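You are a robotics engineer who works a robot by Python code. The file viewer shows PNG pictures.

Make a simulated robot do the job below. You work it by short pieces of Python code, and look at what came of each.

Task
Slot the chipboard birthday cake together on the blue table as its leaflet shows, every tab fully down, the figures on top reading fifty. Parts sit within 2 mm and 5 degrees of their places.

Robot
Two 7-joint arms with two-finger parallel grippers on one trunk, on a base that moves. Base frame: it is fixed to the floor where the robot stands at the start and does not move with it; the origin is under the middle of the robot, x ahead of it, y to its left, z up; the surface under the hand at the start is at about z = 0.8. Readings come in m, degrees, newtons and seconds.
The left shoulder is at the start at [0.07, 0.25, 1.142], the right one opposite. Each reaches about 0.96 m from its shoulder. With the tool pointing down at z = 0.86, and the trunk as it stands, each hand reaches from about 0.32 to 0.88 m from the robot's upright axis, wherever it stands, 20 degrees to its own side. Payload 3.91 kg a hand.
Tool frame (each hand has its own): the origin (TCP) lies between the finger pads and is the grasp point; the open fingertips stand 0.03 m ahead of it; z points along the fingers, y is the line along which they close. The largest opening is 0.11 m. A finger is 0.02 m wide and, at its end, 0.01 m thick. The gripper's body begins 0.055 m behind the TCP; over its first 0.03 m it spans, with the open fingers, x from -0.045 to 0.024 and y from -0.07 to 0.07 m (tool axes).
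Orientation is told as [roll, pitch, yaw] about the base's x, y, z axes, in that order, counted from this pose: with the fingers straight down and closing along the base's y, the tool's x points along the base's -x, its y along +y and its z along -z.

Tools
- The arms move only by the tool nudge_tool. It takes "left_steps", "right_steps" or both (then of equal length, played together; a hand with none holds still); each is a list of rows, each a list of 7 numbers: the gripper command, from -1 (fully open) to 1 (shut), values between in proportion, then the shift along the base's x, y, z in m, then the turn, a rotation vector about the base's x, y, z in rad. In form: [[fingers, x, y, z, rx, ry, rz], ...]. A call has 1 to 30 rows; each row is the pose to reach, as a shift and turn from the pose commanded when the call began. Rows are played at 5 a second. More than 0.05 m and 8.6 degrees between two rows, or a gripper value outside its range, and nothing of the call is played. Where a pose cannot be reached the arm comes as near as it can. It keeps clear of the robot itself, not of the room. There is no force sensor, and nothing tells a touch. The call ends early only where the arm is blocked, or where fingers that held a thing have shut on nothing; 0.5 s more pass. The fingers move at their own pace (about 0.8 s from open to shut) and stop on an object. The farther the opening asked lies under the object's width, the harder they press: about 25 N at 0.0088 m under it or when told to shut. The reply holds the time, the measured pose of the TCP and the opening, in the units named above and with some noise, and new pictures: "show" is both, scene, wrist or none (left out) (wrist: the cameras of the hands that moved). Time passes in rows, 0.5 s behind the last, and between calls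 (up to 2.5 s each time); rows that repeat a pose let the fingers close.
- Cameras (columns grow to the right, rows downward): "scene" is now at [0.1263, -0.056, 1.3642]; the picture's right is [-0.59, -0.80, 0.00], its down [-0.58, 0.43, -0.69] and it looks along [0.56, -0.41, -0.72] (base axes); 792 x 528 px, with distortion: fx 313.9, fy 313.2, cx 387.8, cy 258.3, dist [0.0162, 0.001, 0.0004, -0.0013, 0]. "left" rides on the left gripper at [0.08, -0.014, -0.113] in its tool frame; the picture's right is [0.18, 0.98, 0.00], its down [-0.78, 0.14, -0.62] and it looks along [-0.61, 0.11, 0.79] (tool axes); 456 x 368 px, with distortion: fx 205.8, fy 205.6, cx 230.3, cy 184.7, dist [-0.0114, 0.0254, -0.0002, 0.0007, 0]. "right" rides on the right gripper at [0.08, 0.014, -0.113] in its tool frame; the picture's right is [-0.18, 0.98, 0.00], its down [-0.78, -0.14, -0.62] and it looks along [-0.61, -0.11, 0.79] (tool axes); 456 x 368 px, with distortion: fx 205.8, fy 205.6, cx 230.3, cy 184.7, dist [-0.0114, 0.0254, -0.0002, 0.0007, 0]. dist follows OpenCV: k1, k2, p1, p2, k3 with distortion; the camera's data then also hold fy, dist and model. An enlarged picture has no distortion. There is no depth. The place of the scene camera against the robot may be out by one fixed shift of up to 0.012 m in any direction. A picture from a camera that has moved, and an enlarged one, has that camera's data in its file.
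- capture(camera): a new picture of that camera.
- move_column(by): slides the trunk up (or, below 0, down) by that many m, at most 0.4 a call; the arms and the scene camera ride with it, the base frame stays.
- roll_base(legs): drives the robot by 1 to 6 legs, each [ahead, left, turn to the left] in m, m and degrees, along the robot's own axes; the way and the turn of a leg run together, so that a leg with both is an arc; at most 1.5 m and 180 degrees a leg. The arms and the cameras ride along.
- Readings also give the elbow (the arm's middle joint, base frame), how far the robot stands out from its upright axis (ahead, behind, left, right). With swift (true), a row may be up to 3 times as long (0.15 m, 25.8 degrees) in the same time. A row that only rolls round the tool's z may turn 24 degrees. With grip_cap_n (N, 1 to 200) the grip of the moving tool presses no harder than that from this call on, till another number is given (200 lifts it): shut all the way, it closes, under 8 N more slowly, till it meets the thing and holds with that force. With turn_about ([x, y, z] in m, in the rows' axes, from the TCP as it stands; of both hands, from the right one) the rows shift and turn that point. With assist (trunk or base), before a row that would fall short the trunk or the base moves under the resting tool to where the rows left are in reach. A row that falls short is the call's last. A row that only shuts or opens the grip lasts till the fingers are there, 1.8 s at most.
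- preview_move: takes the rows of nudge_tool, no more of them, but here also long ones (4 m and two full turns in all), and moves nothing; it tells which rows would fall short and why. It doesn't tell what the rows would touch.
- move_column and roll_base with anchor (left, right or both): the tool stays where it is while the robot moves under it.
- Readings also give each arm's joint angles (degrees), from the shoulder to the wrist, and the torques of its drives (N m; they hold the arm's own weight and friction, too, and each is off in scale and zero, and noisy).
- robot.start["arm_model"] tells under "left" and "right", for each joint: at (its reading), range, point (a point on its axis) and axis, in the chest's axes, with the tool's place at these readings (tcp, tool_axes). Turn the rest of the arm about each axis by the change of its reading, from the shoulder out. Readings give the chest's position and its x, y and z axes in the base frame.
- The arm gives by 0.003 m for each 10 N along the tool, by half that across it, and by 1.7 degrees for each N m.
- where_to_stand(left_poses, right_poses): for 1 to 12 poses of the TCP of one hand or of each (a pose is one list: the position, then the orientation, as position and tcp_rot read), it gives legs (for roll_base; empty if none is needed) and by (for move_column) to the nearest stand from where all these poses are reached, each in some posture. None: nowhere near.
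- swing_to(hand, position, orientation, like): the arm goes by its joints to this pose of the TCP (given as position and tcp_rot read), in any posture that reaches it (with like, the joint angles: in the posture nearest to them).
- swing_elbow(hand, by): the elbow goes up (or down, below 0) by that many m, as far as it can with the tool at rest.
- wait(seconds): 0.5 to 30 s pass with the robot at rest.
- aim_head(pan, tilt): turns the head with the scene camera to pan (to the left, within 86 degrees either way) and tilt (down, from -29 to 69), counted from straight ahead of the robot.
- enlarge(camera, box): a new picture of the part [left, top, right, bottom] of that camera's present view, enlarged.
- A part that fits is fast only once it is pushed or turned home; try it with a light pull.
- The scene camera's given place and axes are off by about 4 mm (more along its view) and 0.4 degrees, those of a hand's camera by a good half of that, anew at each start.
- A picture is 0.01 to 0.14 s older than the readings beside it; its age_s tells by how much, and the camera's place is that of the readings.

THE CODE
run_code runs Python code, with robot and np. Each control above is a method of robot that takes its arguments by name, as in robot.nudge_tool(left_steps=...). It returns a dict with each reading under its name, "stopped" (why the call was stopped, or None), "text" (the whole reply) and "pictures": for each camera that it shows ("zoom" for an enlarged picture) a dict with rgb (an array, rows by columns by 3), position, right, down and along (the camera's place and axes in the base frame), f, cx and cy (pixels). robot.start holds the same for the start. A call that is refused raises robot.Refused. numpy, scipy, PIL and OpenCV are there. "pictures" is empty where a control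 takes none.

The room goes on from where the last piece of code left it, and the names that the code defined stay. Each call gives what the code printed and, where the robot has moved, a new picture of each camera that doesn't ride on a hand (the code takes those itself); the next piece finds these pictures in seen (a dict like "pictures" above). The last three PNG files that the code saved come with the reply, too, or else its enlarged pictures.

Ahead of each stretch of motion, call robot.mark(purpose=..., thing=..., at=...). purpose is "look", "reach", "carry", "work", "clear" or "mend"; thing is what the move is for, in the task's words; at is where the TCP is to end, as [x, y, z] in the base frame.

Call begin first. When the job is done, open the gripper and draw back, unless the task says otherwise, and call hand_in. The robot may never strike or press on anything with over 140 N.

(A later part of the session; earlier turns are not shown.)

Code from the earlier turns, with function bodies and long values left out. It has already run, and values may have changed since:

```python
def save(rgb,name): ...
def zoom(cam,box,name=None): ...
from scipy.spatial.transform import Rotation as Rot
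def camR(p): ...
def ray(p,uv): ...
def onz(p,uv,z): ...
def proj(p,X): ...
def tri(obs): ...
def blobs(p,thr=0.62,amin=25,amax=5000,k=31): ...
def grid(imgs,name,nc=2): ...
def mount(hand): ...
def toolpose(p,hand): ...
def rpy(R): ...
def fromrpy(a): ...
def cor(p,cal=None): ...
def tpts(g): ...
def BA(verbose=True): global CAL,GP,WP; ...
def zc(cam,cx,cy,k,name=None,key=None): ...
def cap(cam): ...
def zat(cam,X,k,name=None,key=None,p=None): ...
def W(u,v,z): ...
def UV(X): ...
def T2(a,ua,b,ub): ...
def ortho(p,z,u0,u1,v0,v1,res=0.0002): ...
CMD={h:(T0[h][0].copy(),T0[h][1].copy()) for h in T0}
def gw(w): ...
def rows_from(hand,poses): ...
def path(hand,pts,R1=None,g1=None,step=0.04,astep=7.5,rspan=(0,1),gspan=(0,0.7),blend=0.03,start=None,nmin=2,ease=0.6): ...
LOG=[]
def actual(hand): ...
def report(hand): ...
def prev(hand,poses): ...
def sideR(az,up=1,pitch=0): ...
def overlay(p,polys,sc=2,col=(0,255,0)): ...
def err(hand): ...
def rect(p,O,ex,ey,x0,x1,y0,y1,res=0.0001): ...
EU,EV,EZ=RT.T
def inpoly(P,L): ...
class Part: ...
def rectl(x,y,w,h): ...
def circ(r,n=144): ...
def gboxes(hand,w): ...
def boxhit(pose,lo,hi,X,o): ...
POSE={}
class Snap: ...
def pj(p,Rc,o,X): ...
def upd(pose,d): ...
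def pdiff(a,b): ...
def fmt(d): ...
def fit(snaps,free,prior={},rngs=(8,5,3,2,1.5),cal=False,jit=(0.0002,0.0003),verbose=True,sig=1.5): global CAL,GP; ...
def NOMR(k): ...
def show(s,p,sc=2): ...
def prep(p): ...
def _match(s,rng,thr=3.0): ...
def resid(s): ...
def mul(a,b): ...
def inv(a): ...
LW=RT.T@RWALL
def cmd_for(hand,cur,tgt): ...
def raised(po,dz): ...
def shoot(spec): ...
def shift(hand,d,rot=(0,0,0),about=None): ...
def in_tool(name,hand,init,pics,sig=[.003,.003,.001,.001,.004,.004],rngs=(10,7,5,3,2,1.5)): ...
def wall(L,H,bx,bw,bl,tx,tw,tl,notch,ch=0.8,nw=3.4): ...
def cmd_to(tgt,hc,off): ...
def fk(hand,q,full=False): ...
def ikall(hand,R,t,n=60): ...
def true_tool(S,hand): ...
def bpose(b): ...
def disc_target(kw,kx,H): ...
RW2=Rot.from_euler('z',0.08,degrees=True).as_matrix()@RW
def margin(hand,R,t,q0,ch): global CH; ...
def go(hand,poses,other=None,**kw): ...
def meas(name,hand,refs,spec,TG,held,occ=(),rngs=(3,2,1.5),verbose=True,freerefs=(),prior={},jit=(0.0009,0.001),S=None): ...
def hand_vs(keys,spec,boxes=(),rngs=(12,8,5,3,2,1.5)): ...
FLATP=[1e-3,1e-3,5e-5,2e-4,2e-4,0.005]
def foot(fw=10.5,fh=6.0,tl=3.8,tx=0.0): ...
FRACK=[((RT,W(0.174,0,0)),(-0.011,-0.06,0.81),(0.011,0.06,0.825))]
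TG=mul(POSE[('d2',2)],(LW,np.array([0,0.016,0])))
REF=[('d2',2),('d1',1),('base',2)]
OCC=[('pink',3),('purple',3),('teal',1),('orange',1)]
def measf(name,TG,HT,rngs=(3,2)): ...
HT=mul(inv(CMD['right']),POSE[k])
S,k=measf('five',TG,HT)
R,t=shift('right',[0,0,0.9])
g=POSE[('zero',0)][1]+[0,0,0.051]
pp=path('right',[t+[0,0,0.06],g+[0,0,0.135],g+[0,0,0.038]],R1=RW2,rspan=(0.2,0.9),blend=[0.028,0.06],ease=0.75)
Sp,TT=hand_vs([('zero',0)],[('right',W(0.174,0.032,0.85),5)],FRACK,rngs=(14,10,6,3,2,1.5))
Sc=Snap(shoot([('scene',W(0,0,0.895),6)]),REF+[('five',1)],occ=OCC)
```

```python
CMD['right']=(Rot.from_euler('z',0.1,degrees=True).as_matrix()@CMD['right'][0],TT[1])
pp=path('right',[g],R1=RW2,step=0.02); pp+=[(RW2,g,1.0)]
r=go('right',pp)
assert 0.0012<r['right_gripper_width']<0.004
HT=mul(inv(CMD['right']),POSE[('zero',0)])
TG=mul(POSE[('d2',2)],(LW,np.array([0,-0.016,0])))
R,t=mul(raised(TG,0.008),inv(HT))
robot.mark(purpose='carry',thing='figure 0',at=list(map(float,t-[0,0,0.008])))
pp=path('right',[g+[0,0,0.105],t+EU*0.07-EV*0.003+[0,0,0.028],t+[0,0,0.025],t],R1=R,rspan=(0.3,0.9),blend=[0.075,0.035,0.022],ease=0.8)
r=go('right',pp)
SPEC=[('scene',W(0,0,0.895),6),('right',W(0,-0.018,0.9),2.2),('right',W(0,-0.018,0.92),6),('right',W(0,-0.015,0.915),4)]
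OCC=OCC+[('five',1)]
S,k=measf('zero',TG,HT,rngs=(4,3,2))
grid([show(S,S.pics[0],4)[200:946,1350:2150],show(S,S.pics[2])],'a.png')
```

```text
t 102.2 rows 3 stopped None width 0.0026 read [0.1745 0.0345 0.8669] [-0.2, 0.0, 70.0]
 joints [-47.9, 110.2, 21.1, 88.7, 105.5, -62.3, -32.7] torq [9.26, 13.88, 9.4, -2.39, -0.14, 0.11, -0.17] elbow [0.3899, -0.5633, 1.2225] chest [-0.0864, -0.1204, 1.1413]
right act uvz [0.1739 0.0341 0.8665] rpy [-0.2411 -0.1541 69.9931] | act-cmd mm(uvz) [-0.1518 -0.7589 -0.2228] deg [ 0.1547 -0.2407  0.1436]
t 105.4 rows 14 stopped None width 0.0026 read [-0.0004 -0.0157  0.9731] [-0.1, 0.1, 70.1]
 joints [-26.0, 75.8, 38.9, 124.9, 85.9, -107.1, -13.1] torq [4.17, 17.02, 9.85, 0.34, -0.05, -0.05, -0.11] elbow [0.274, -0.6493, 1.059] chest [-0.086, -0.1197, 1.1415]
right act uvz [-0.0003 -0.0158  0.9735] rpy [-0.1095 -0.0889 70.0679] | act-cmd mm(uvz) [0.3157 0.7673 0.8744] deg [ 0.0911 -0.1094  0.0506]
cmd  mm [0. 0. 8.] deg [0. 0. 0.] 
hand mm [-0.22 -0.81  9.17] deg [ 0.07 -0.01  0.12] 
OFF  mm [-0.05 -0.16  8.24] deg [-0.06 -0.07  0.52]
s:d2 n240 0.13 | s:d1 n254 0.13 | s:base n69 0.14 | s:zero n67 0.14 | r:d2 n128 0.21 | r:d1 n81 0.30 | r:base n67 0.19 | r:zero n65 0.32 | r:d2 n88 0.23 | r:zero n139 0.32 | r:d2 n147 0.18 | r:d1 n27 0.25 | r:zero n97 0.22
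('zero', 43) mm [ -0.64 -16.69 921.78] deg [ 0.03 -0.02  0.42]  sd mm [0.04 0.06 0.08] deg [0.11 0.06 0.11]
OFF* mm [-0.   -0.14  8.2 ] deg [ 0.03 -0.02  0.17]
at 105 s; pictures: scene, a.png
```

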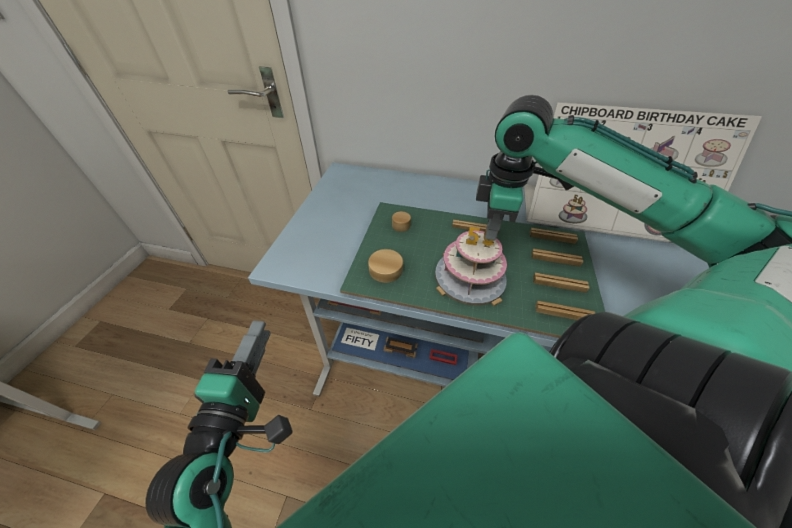

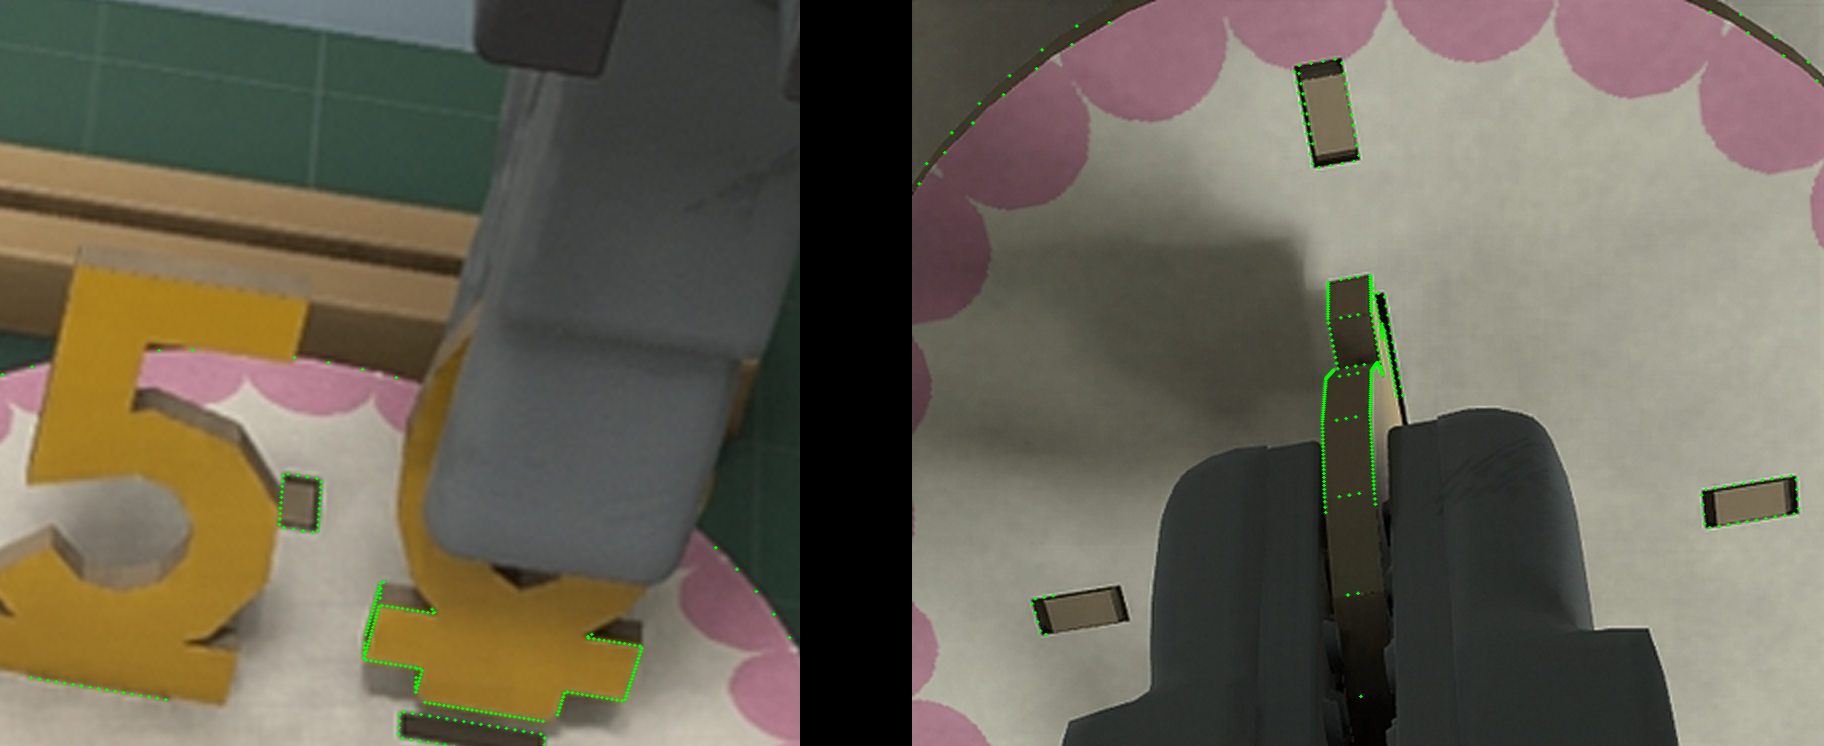

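```python
CMD['right']=true_tool(S,'right'); HT=mul(inv(CMD['right']),POSE[k])
robot.mark(purpose='work',thing='figure 0',at=list(map(float,CMD['right'][1]-[0,0,0.008])))
r=go('right',[(*shift('right',[0,0.1,-z]),1.0) for z in (2.0,4.4,6.7)])
S,k=measf('zero',TG,HT)
grid([show(S,S.pics[0],4)[260:1006,1350:2150],overlay(S.pics[2],[])],'a.png')
```

```text
t 106.3 rows 3 stopped None width 0.0026 read [-0.0003 -0.0162  0.9671] [-0.1, 0.1, 70.1]
 joints [-26.4, 75.4, 38.2, 124.9, 85.0, -106.3, -13.3] torq [3.28, 16.39, 9.53, 0.1, -0.1, 0.1, -0.08] elbow [0.2754, -0.6477, 1.0574] chest [-0.0861, -0.1196, 1.1415]
right act uvz [-0.0005 -0.0172  0.9666] rpy [-0.1054  0.0339 70.0176] | act-cmd mm(uvz) [ 0.3941  0.1328 -0.4482] deg [-0.1022 -0.0981 -0.1167]
cmd  mm [-0.   -0.04  1.5 ] deg [ 0.03 -0.02  0.17] 
hand mm [ 0.05 -0.14  1.78] deg [-0.02 -0.07  0.16] 
OFF  mm [ 0.04 -0.35  2.12] deg [-0.29 -0.21  0.27]
s:d2 n220 0.14 | s:d1 n254 0.14 | s:base n68 0.14 | s:zero n34 0.27 | r:d2 n134 0.26 | r:d1 n85 0.39 | r:base n56 0.26 | r:zero n20 0.40 | r:d2 n64 0.52 | r:zero n53 0.38 | r:d2 n145 0.22 | r:d1 n15 0.48 | r:zero n31 0.27
('zero', 44) mm [ -0.62 -16.85 915.7 ] deg [-0.05 -0.06  0.43]  sd mm [0.05 0.07 0.13] deg [0.11 0.11 0.11]
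OFF* mm [ 0.02 -0.3   2.12] deg [-0.05 -0.07  0.18]
at 106 s; pictures: scene, a.png
```

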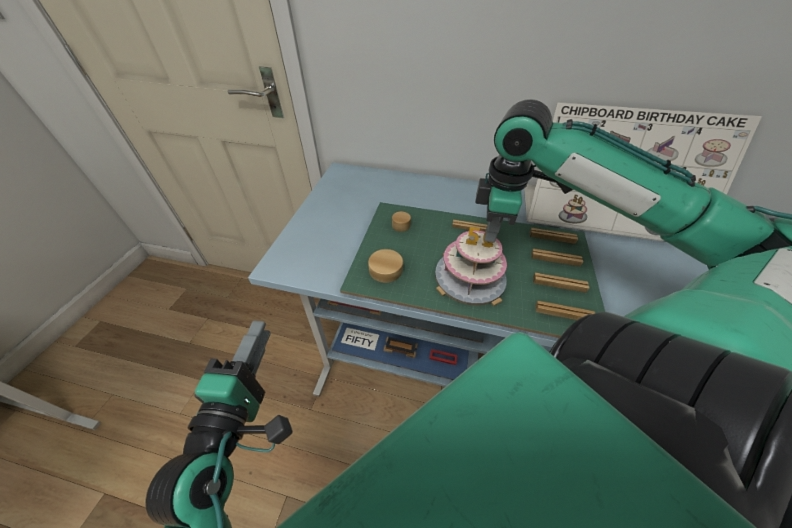

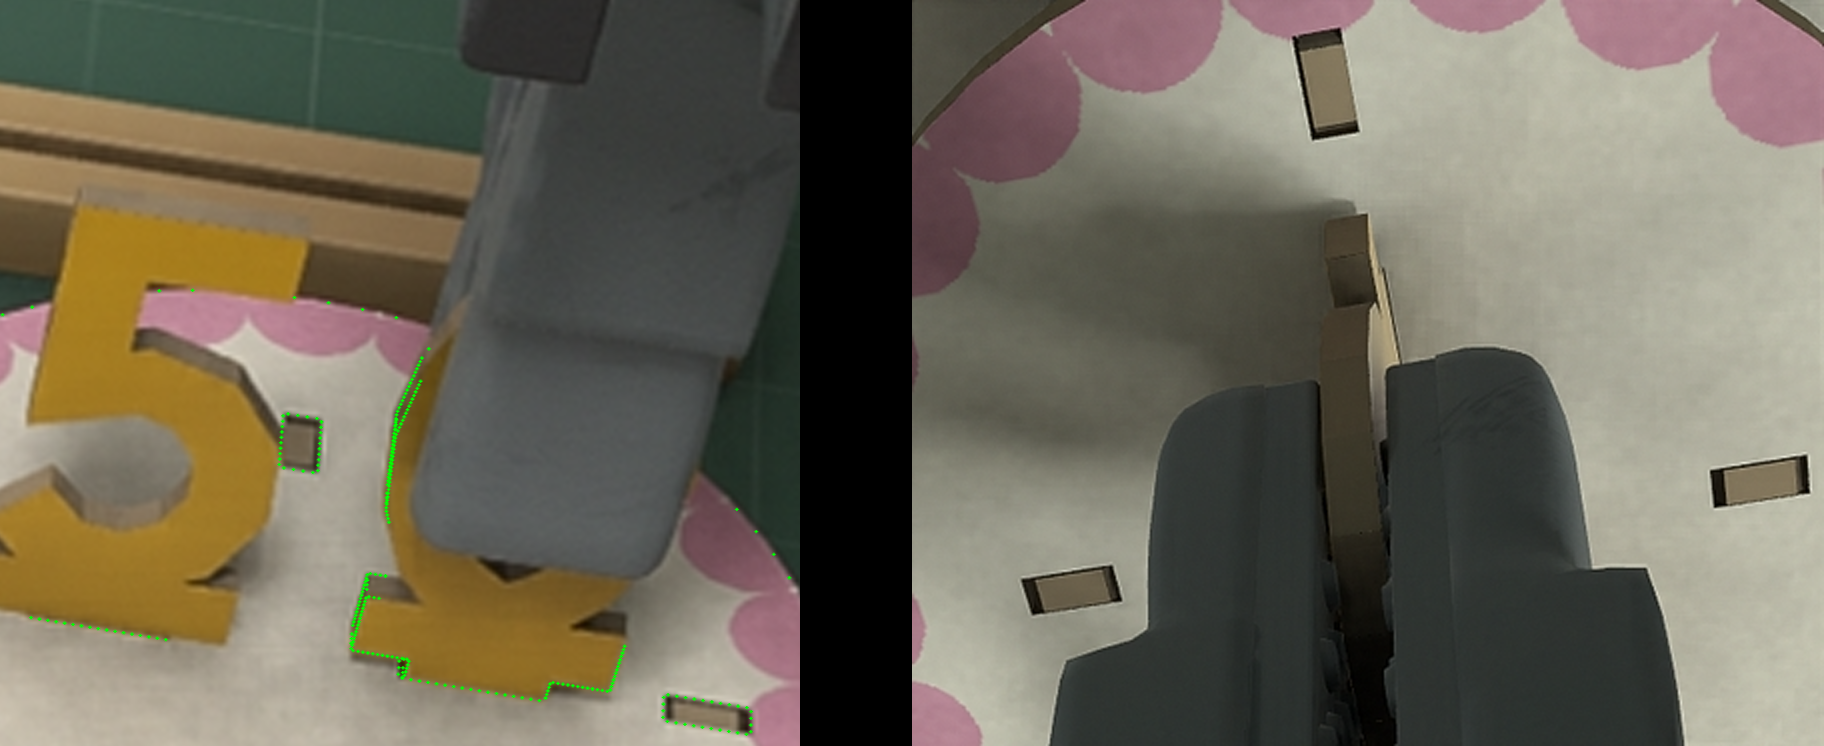

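```python
r=go('right',[(*shift('right',[0,0.05,-z]),1.0) for z in (1.8,3.1)])
S,k=measf('zero',TG,HT)
assert abs(pdiff(POSE[k],TG)[2])<0.0005
POSE[('zero',1)]=POSE[k]
R,t=shift('right',[0,0,0.9]); e=W(0.01,-0.075,1.11)
pp=path('right',[t+[0,0,0.075],e],g1=-1.0,gspan=(0.25,0.9),blend=0.035,ease=0.8,start=(R,t,gw(0.03)))
tx=robot.preview_move(right_steps=rows_from('right',pp))['text']; print(tx); assert 'every row' in tx
robot.mark(purpose='clear',thing='figure 0',at=list(map(float,e)))
r=go('right',[(R,t,1.0),(R,t,gw(0.03))]+pp)
ALL=[('base',2),('pink',3),('purple',3),('d1',1),('teal',1),('orange',1),('d2',2),('five',1),('zero',1)]
Sf=Snap(shoot([('scene',W(0,0,0.885),6),('right',W(0,0,0.88),3.2),('right',W(0,0,0.92),6)]),ALL)
fit([Sf],[],rngs=(10,6,3),jit=(0.0009,0.001),sig=1.0,verbose=False)
fr=[('d1',1),('d2',2),('five',1),('zero',1)]
fit([Sf],fr,rngs=(4,3,2,1.5),jit=(0.0009,0.001),sig=1.0)
B=POSE[('base',2)]
for kk,po in zip(fr,[(np.eye(3),[0,0,.052]),(np.eye(3),[0,0,.094]),(LW,[0,.016,.094]),(LW,[0,-.016,.094])]): print(kk[0],'vs nominal',fmt(pdiff(POSE[kk],mul(B,(po[0],np.array(po[1]))))))
save(overlay(Sf.pics[0],[]),'a.png'); grid([show(Sf,p) for p in Sf.pics[1:]],'b.png')
```

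```text
t 106.9 rows 2 stopped None width 0.0026 read [ 0.0006 -0.0151  0.9657] [-0.2, 0.2, 70.1]
 joints [-26.4, 75.5, 37.9, 124.9, 84.9, -106.1, -13.3] torq [2.44, 15.12, 7.57, 0.41, -0.05, 0.28, -0.06] elbow [0.2749, -0.6502, 1.0559] chest [-0.0865, -0.1197, 1.1416]
right act uvz [-0.0004 -0.0159  0.9655] rpy [-0.1821  0.083  70.0004] | act-cmd mm(uvz) [0.4955 1.3403 1.6029] deg [-0.151  -0.1751 -0.1338]
cmd  mm [-0.    0.01 -1.6 ] deg [ 0.03 -0.02  0.17] 
hand mm [-0.05 -0.16 -0.07] deg [-0.04 -0.12  0.12] 
OFF  mm [-0.05 -0.25 -0.  ] deg [-0.21 -0.08  0.01]
s:d2 n220 0.17 | s:d1 n254 0.17 | s:base n69 0.20 | s:zero n39 0.14 | r:d2 n138 0.18 | r:d1 n92 0.51 | r:base n57 0.68 | r:zero n93 0.20 | r:d2 n76 0.36 | r:zero n156 0.38 | r:d2 n151 0.25 | r:d1 n15 0.57 | r:zero n120 0.22
('zero', 45) mm [ -0.72 -16.77 913.62] deg [-0.03 -0.1   0.38]  sd mm [0.04 0.07 0.1 ] deg [0.11 0.06 0.11]
OFF* mm [-0.08 -0.22  0.04] deg [-0.03 -0.1   0.13]
right hand would fall short: row 7, 8 (row 7: joint 1, 6 at its end (1 is at the shoulder); short by 0.012 m and 0.0 degrees; another posture of the arm reaches the last pose; with assist the robot looks for a place from which the rows are in reach)
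Traceback (most recent call last):
  File "code83", line 8, in <module>
    tx=robot.preview_move(right_steps=rows_from('right',pp))['text']; print(tx); assert 'every row' in tx
                                                                                        ^^^^^^^^^^^^^^^^^
AssertionError
at 107 s; pictures: scene, 724_zoom.png, 725_zoom.png, 726_zoom.png
```

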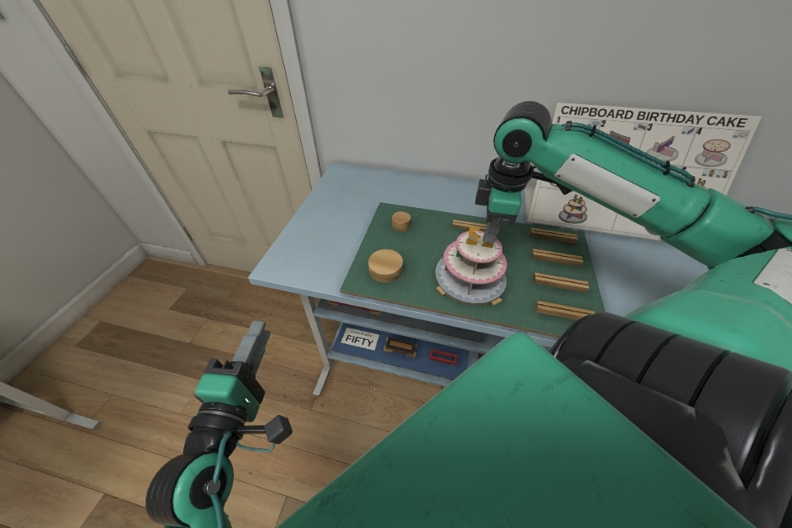

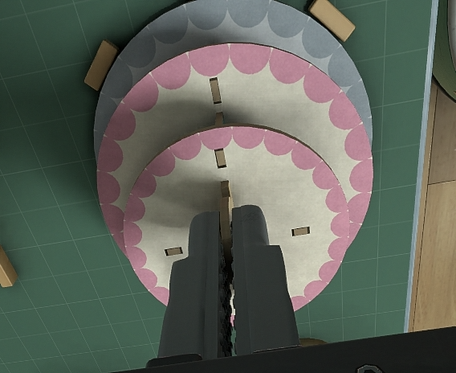

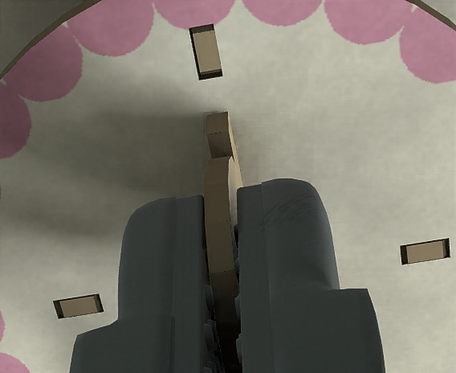

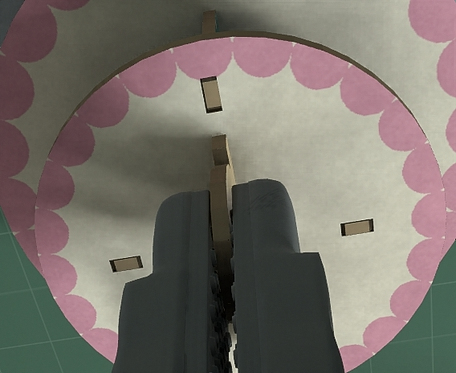

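```python
for e,tilt in [(W(0.07,-0.07,1.09),0),(W(0.07,-0.07,1.09),12),(W(0.10,-0.06,1.07),15)]:
    R1=Rot.from_rotvec(-EV*np.radians(tilt)).as_matrix()@R
    pp=path('right',[t+[0,0,0.062],e],R1=R1,rspan=(0.2,1),g1=-1.0,gspan=(0.25,0.9),blend=0.028,ease=0.8,start=(R,t,gw(0.03)))
    tx=robot.preview_move(right_steps=rows_from('right',pp))['text']; print(UV(e),tilt,tx)
    if 'every row' in tx: break
assert 'every row' in tx
robot.mark(purpose='clear',thing='figure 0',at=list(map(float,e)))
r=go('right',[(R,t,1.0),(R,t,gw(0.03))])
r=go('right',pp)
ALL=[('base',2),('pink',3),('purple',3),('d1',1),('teal',1),('orange',1),('d2',2),('five',1),('zero',1)]
Sf=Snap(shoot([('scene',W(0,0,0.885),6),('right',W(0,0,0.88),3.0),('right',W(0,0,0.925),5)]),ALL)
fit([Sf],[],rngs=(10,6,3),jit=(0.0009,0.001),sig=1.0,verbose=False)
fr=[('d1',1),('d2',2),('five',1),('zero',1)]
fit([Sf],fr,rngs=(4,3,2,1.5),jit=(0.0009,0.001),sig=1.0)
B=POSE[('base',2)]
for kk,po in zip(fr,[(np.eye(3),[0,0,.052]),(np.eye(3),[0,0,.094]),(LW,[0,.016,.094]),(LW,[0,-.016,.094])]): print(kk[0],'vs nominal',fmt(pdiff(POSE[kk],mul(B,(po[0],np.array(po[1]))))))
save(overlay(Sf.pics[0],[]),'a.png'); grid([show(Sf,p) for p in Sf.pics[1:]],'b.png')
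```

```text
[ 0.07 -0.07  1.09] 0 every row is in reach
t 107.7 rows 2 stopped None width 0.0297 read [ 0.0002 -0.0154  0.9653] [-0.1, 0.1, 70.1]
 joints [-26.4, 75.3, 38.0, 125.0, 84.8, -106.2, -13.3] torq [4.52, 16.89, 10.06, 0.7, -0.08, -0.02, -0.07] elbow [0.273, -0.649, 1.0544] chest [-0.0861, -0.1197, 1.1415]
right act uvz [-0.0008 -0.0162  0.9651] rpy [-0.1458  0.0605 70.0135] | act-cmd mm(uvz) [0.0994 1.0619 0.2251] deg [-0.1286 -0.1387 -0.1207]
t 109.7 rows 8 stopped None width 0.1099 read [ 0.0707 -0.0693  1.0891] [-0.1, -0.2, 70.0]
 joints [-55.9, 82.9, 81.7, 109.7, 94.9, -115.2, -25.6] torq [4.02, 11.97, 9.82, -0.64, -0.11, 0.02, -0.01] elbow [0.2815, -0.656, 1.1228] chest [-0.0866, -0.1219, 1.1403]
right act uvz [ 0.0689 -0.07    1.0899] rpy [-0.0179 -0.2533 70.0036] | act-cmd mm(uvz) [-1.0923  0.0369 -0.1408] deg [ 0.1845 -0.0091 -0.1307]
s:base n74 0.13 | s:pink n11 0.10 | s:purple n65 0.21 | s:d1 n173 0.11 | s:teal n26 0.12 | s:orange n56 0.43 | s:d2 n165 0.12 | s:five n273 0.28 | s:zero n268 0.26 | r:base n74 0.09 | r:pink n18 0.82 | r:d1 n68 0.30 | r:teal n24 0.49 | r:d2 n111 0.18 | r:five n151 0.26 | r:zero n148 0.22 | r:base n2 0.20 | r:d1 n50 0.16 | r:teal n14 0.26 | r:orange n7 0.23 | r:d2 n147 0.17 | r:five n284 0.18 | r:zero n308 0.19
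('d1', 1) mm [ -0.89  -0.21 871.61] deg [-0.09  0.06  0.16]  sd mm [0.08 0.06 0.14] deg [0.09 0.11 0.45]
('d2', 2) mm [ -0.83  -0.26 913.76] deg [-0.1   0.06  0.08]  sd mm [0.08 0.06 0.11] deg [0.1  0.1  0.14]
('five', 1) mm [ -0.66  15.76 913.45] deg [-0.24  0.    0.21]  sd mm [0.09 0.09 0.12] deg [0.15 0.09 0.15]
('zero', 1) mm [ -0.77 -16.47 913.76] deg [-0.19  0.01  0.02]  sd mm [0.08 0.09 0.12] deg [0.15 0.08 0.13]
d1 vs nominal mm [-0.16  0.05 -0.06] deg [-0.08  0.05  0.03]
d2 vs nominal mm [-0.11  0.    0.09] deg [-0.09  0.06 -0.04]
five vs nominal mm [ 0.1   0.01 -0.21] deg [-0.23  0.    0.09]
zero vs nominal mm [-0.07 -0.22  0.09] deg [-0.19  0.01 -0.1 ]
at 110 s; pictures: scene, a.png, b.png
```

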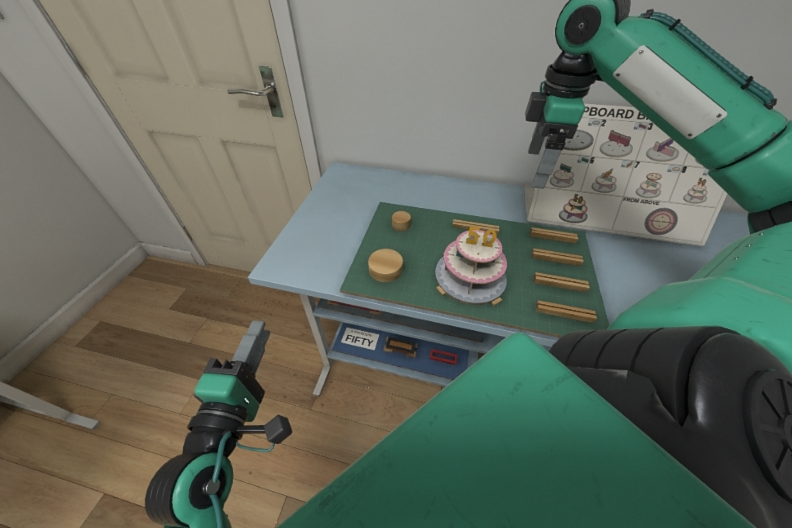

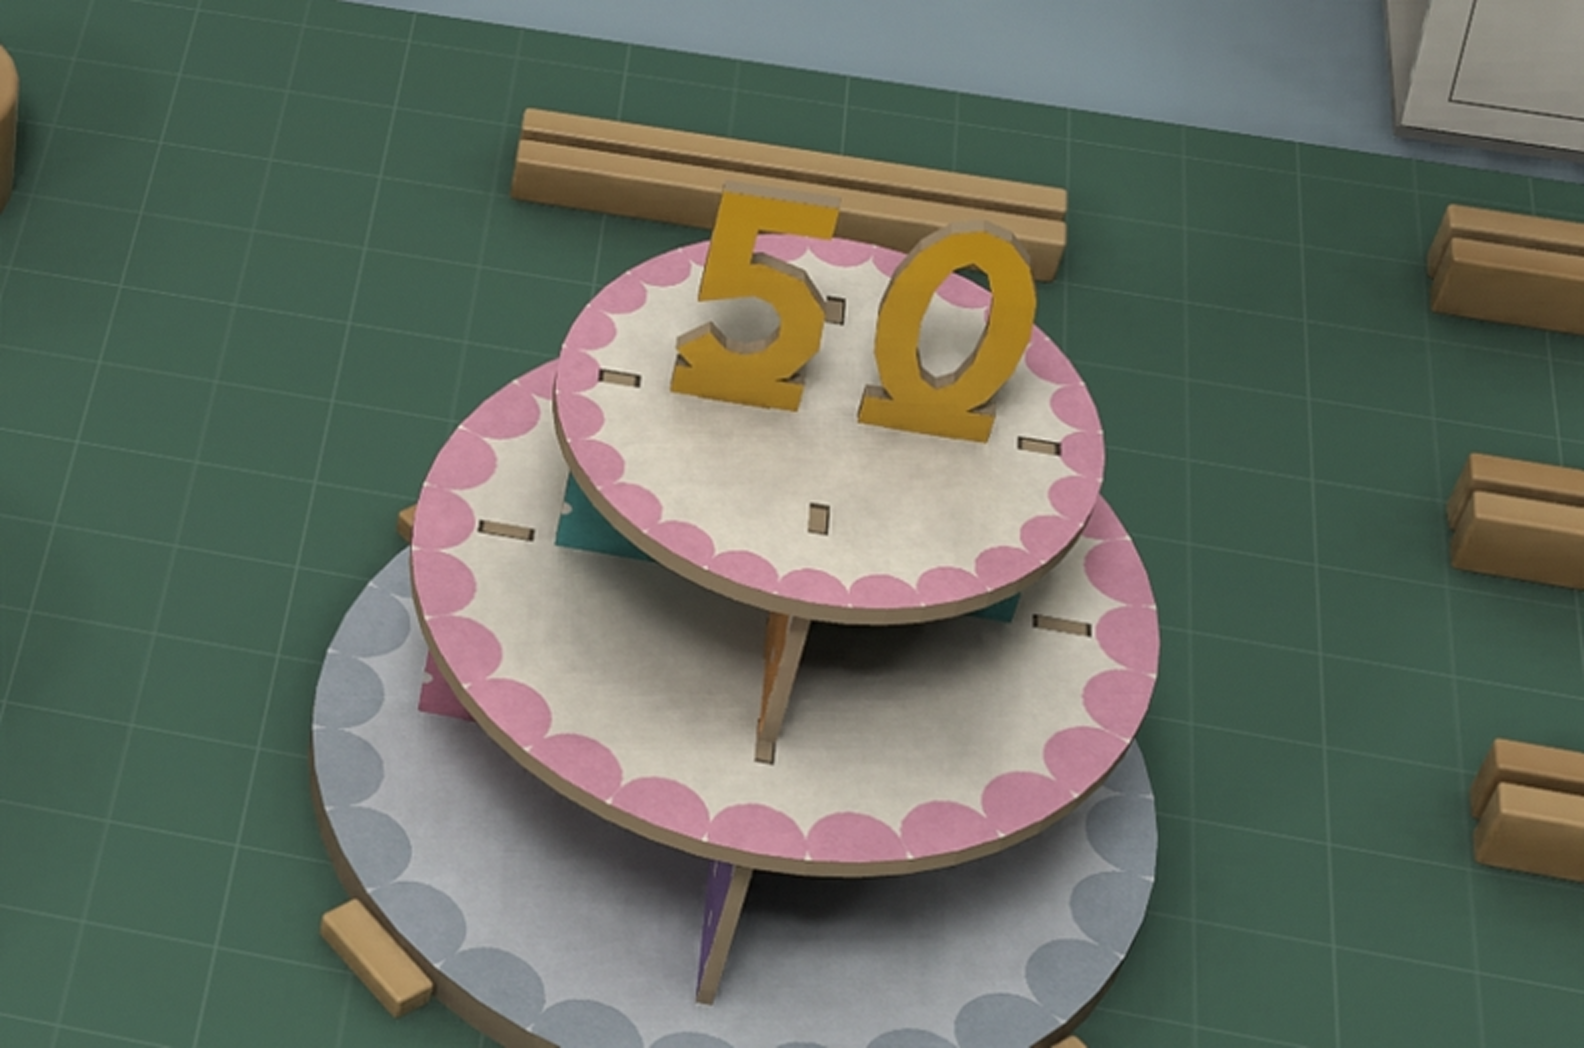

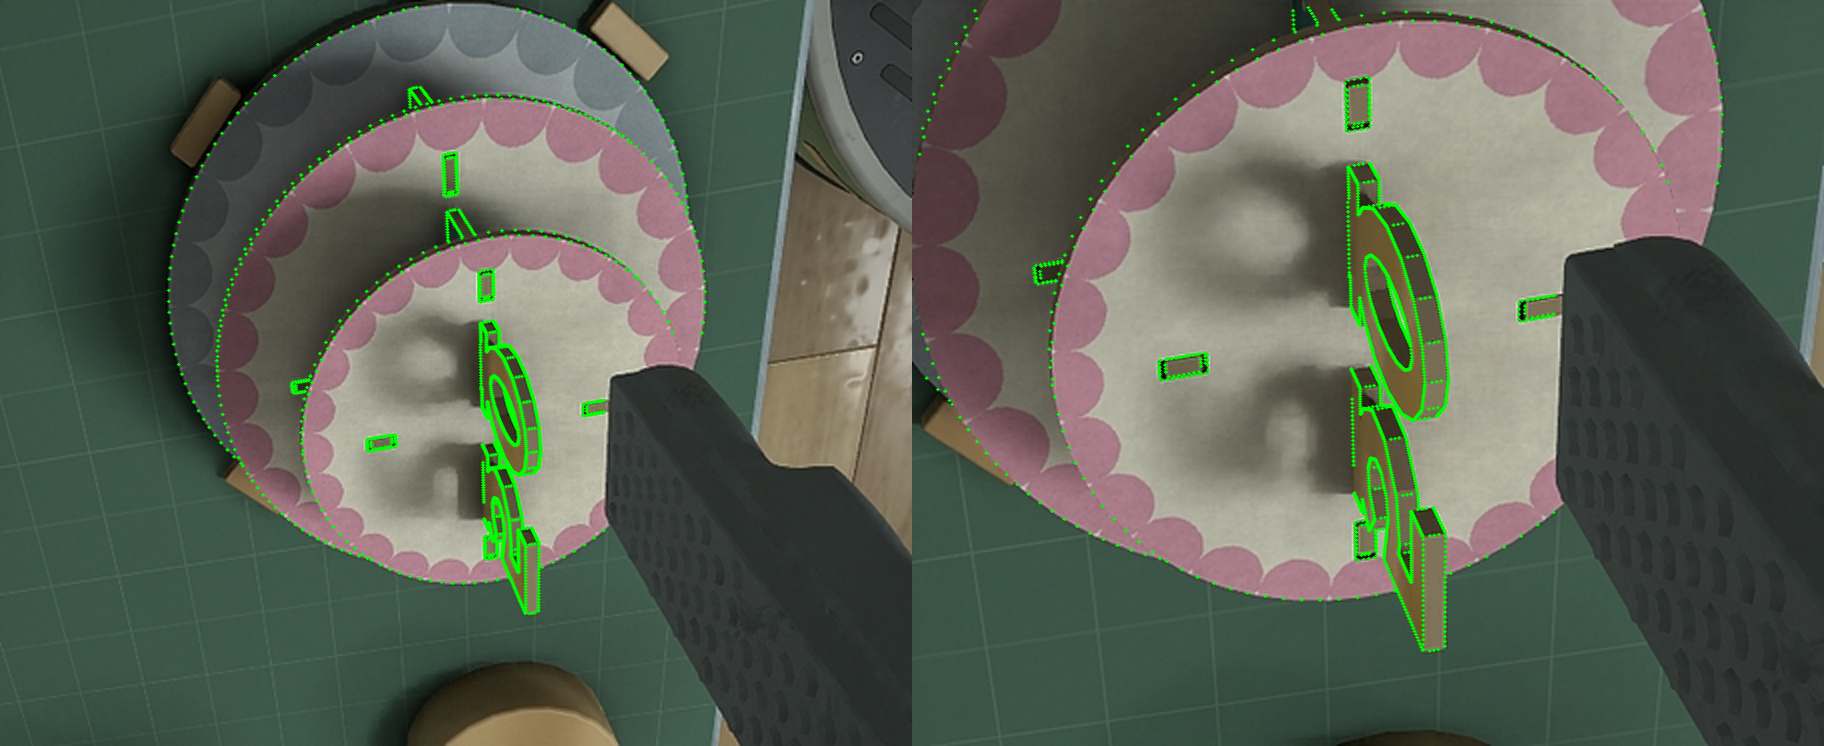

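```python
robot.mark(purpose='clear',thing='birthday cake',at=list(map(float,r['left_position'])))
r=robot.nudge_tool(left_steps=[[-1,0,0,0,0,0,0]]); LOG.append(r)
print(r['left_gripper_width'],r['right_gripper_width'],r['stopped'])
Sf=Snap(shoot([('scene',W(0,0,0.885),6),('right',W(0,0,0.88),3.0),('right',W(0,0,0.925),5)]),ALL)
fit([Sf],[],rngs=(10,6,3),jit=(0.0009,0.001),sig=1.0,verbose=False)
fit([Sf],fr,rngs=(4,3,2,1.5),jit=(0.0009,0.001),sig=1.0,verbose=False)
for kk,po in zip(fr,[(np.eye(3),[0,0,.052]),(np.eye(3),[0,0,.094]),(LW,[0,.016,.094]),(LW,[0,-.016,.094])]): print(kk[0],'vs nominal',fmt(pdiff(POSE[kk],mul(B,(po[0],np.array(po[1]))))))
zc('scene',500,255,2.5,'a.png')
```

```text
0.1098 0.1099 None
d1 vs nominal mm [-0.13  0.05 -0.09] deg [-0.1   0.07  0.01]
d2 vs nominal mm [-0.06  0.02  0.06] deg [-0.09  0.07  0.  ]
five vs nominal mm [ 0.14  0.02 -0.24] deg [-0.24  0.03  0.11]
zero vs nominal mm [-0.02 -0.2   0.04] deg [-0.18  0.04 -0.08]
at 111 s; pictures: scene, a.png
```

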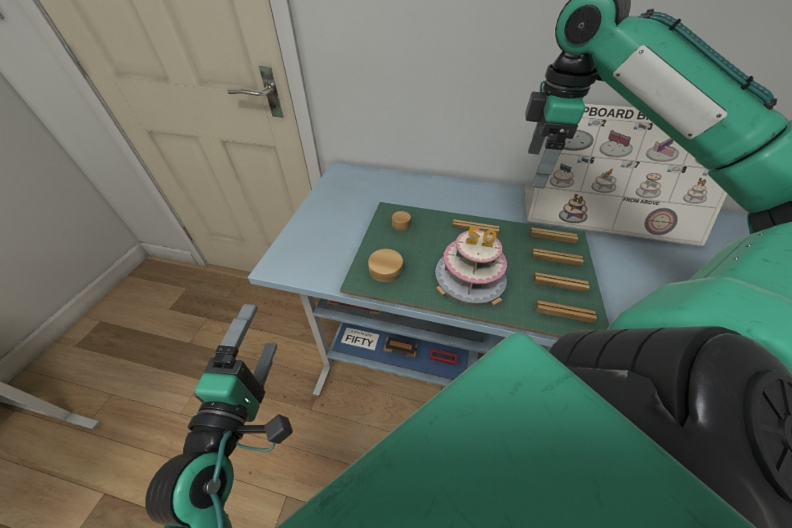

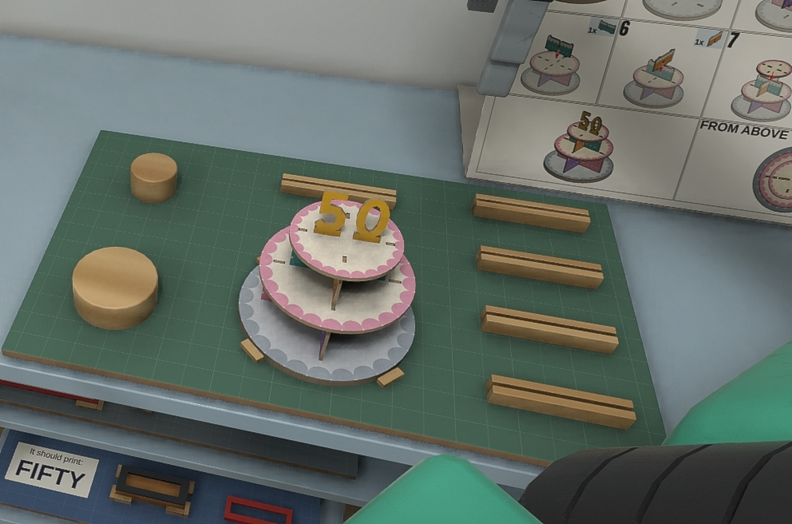

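Request:
hand_in()

```text
Handed in.
```

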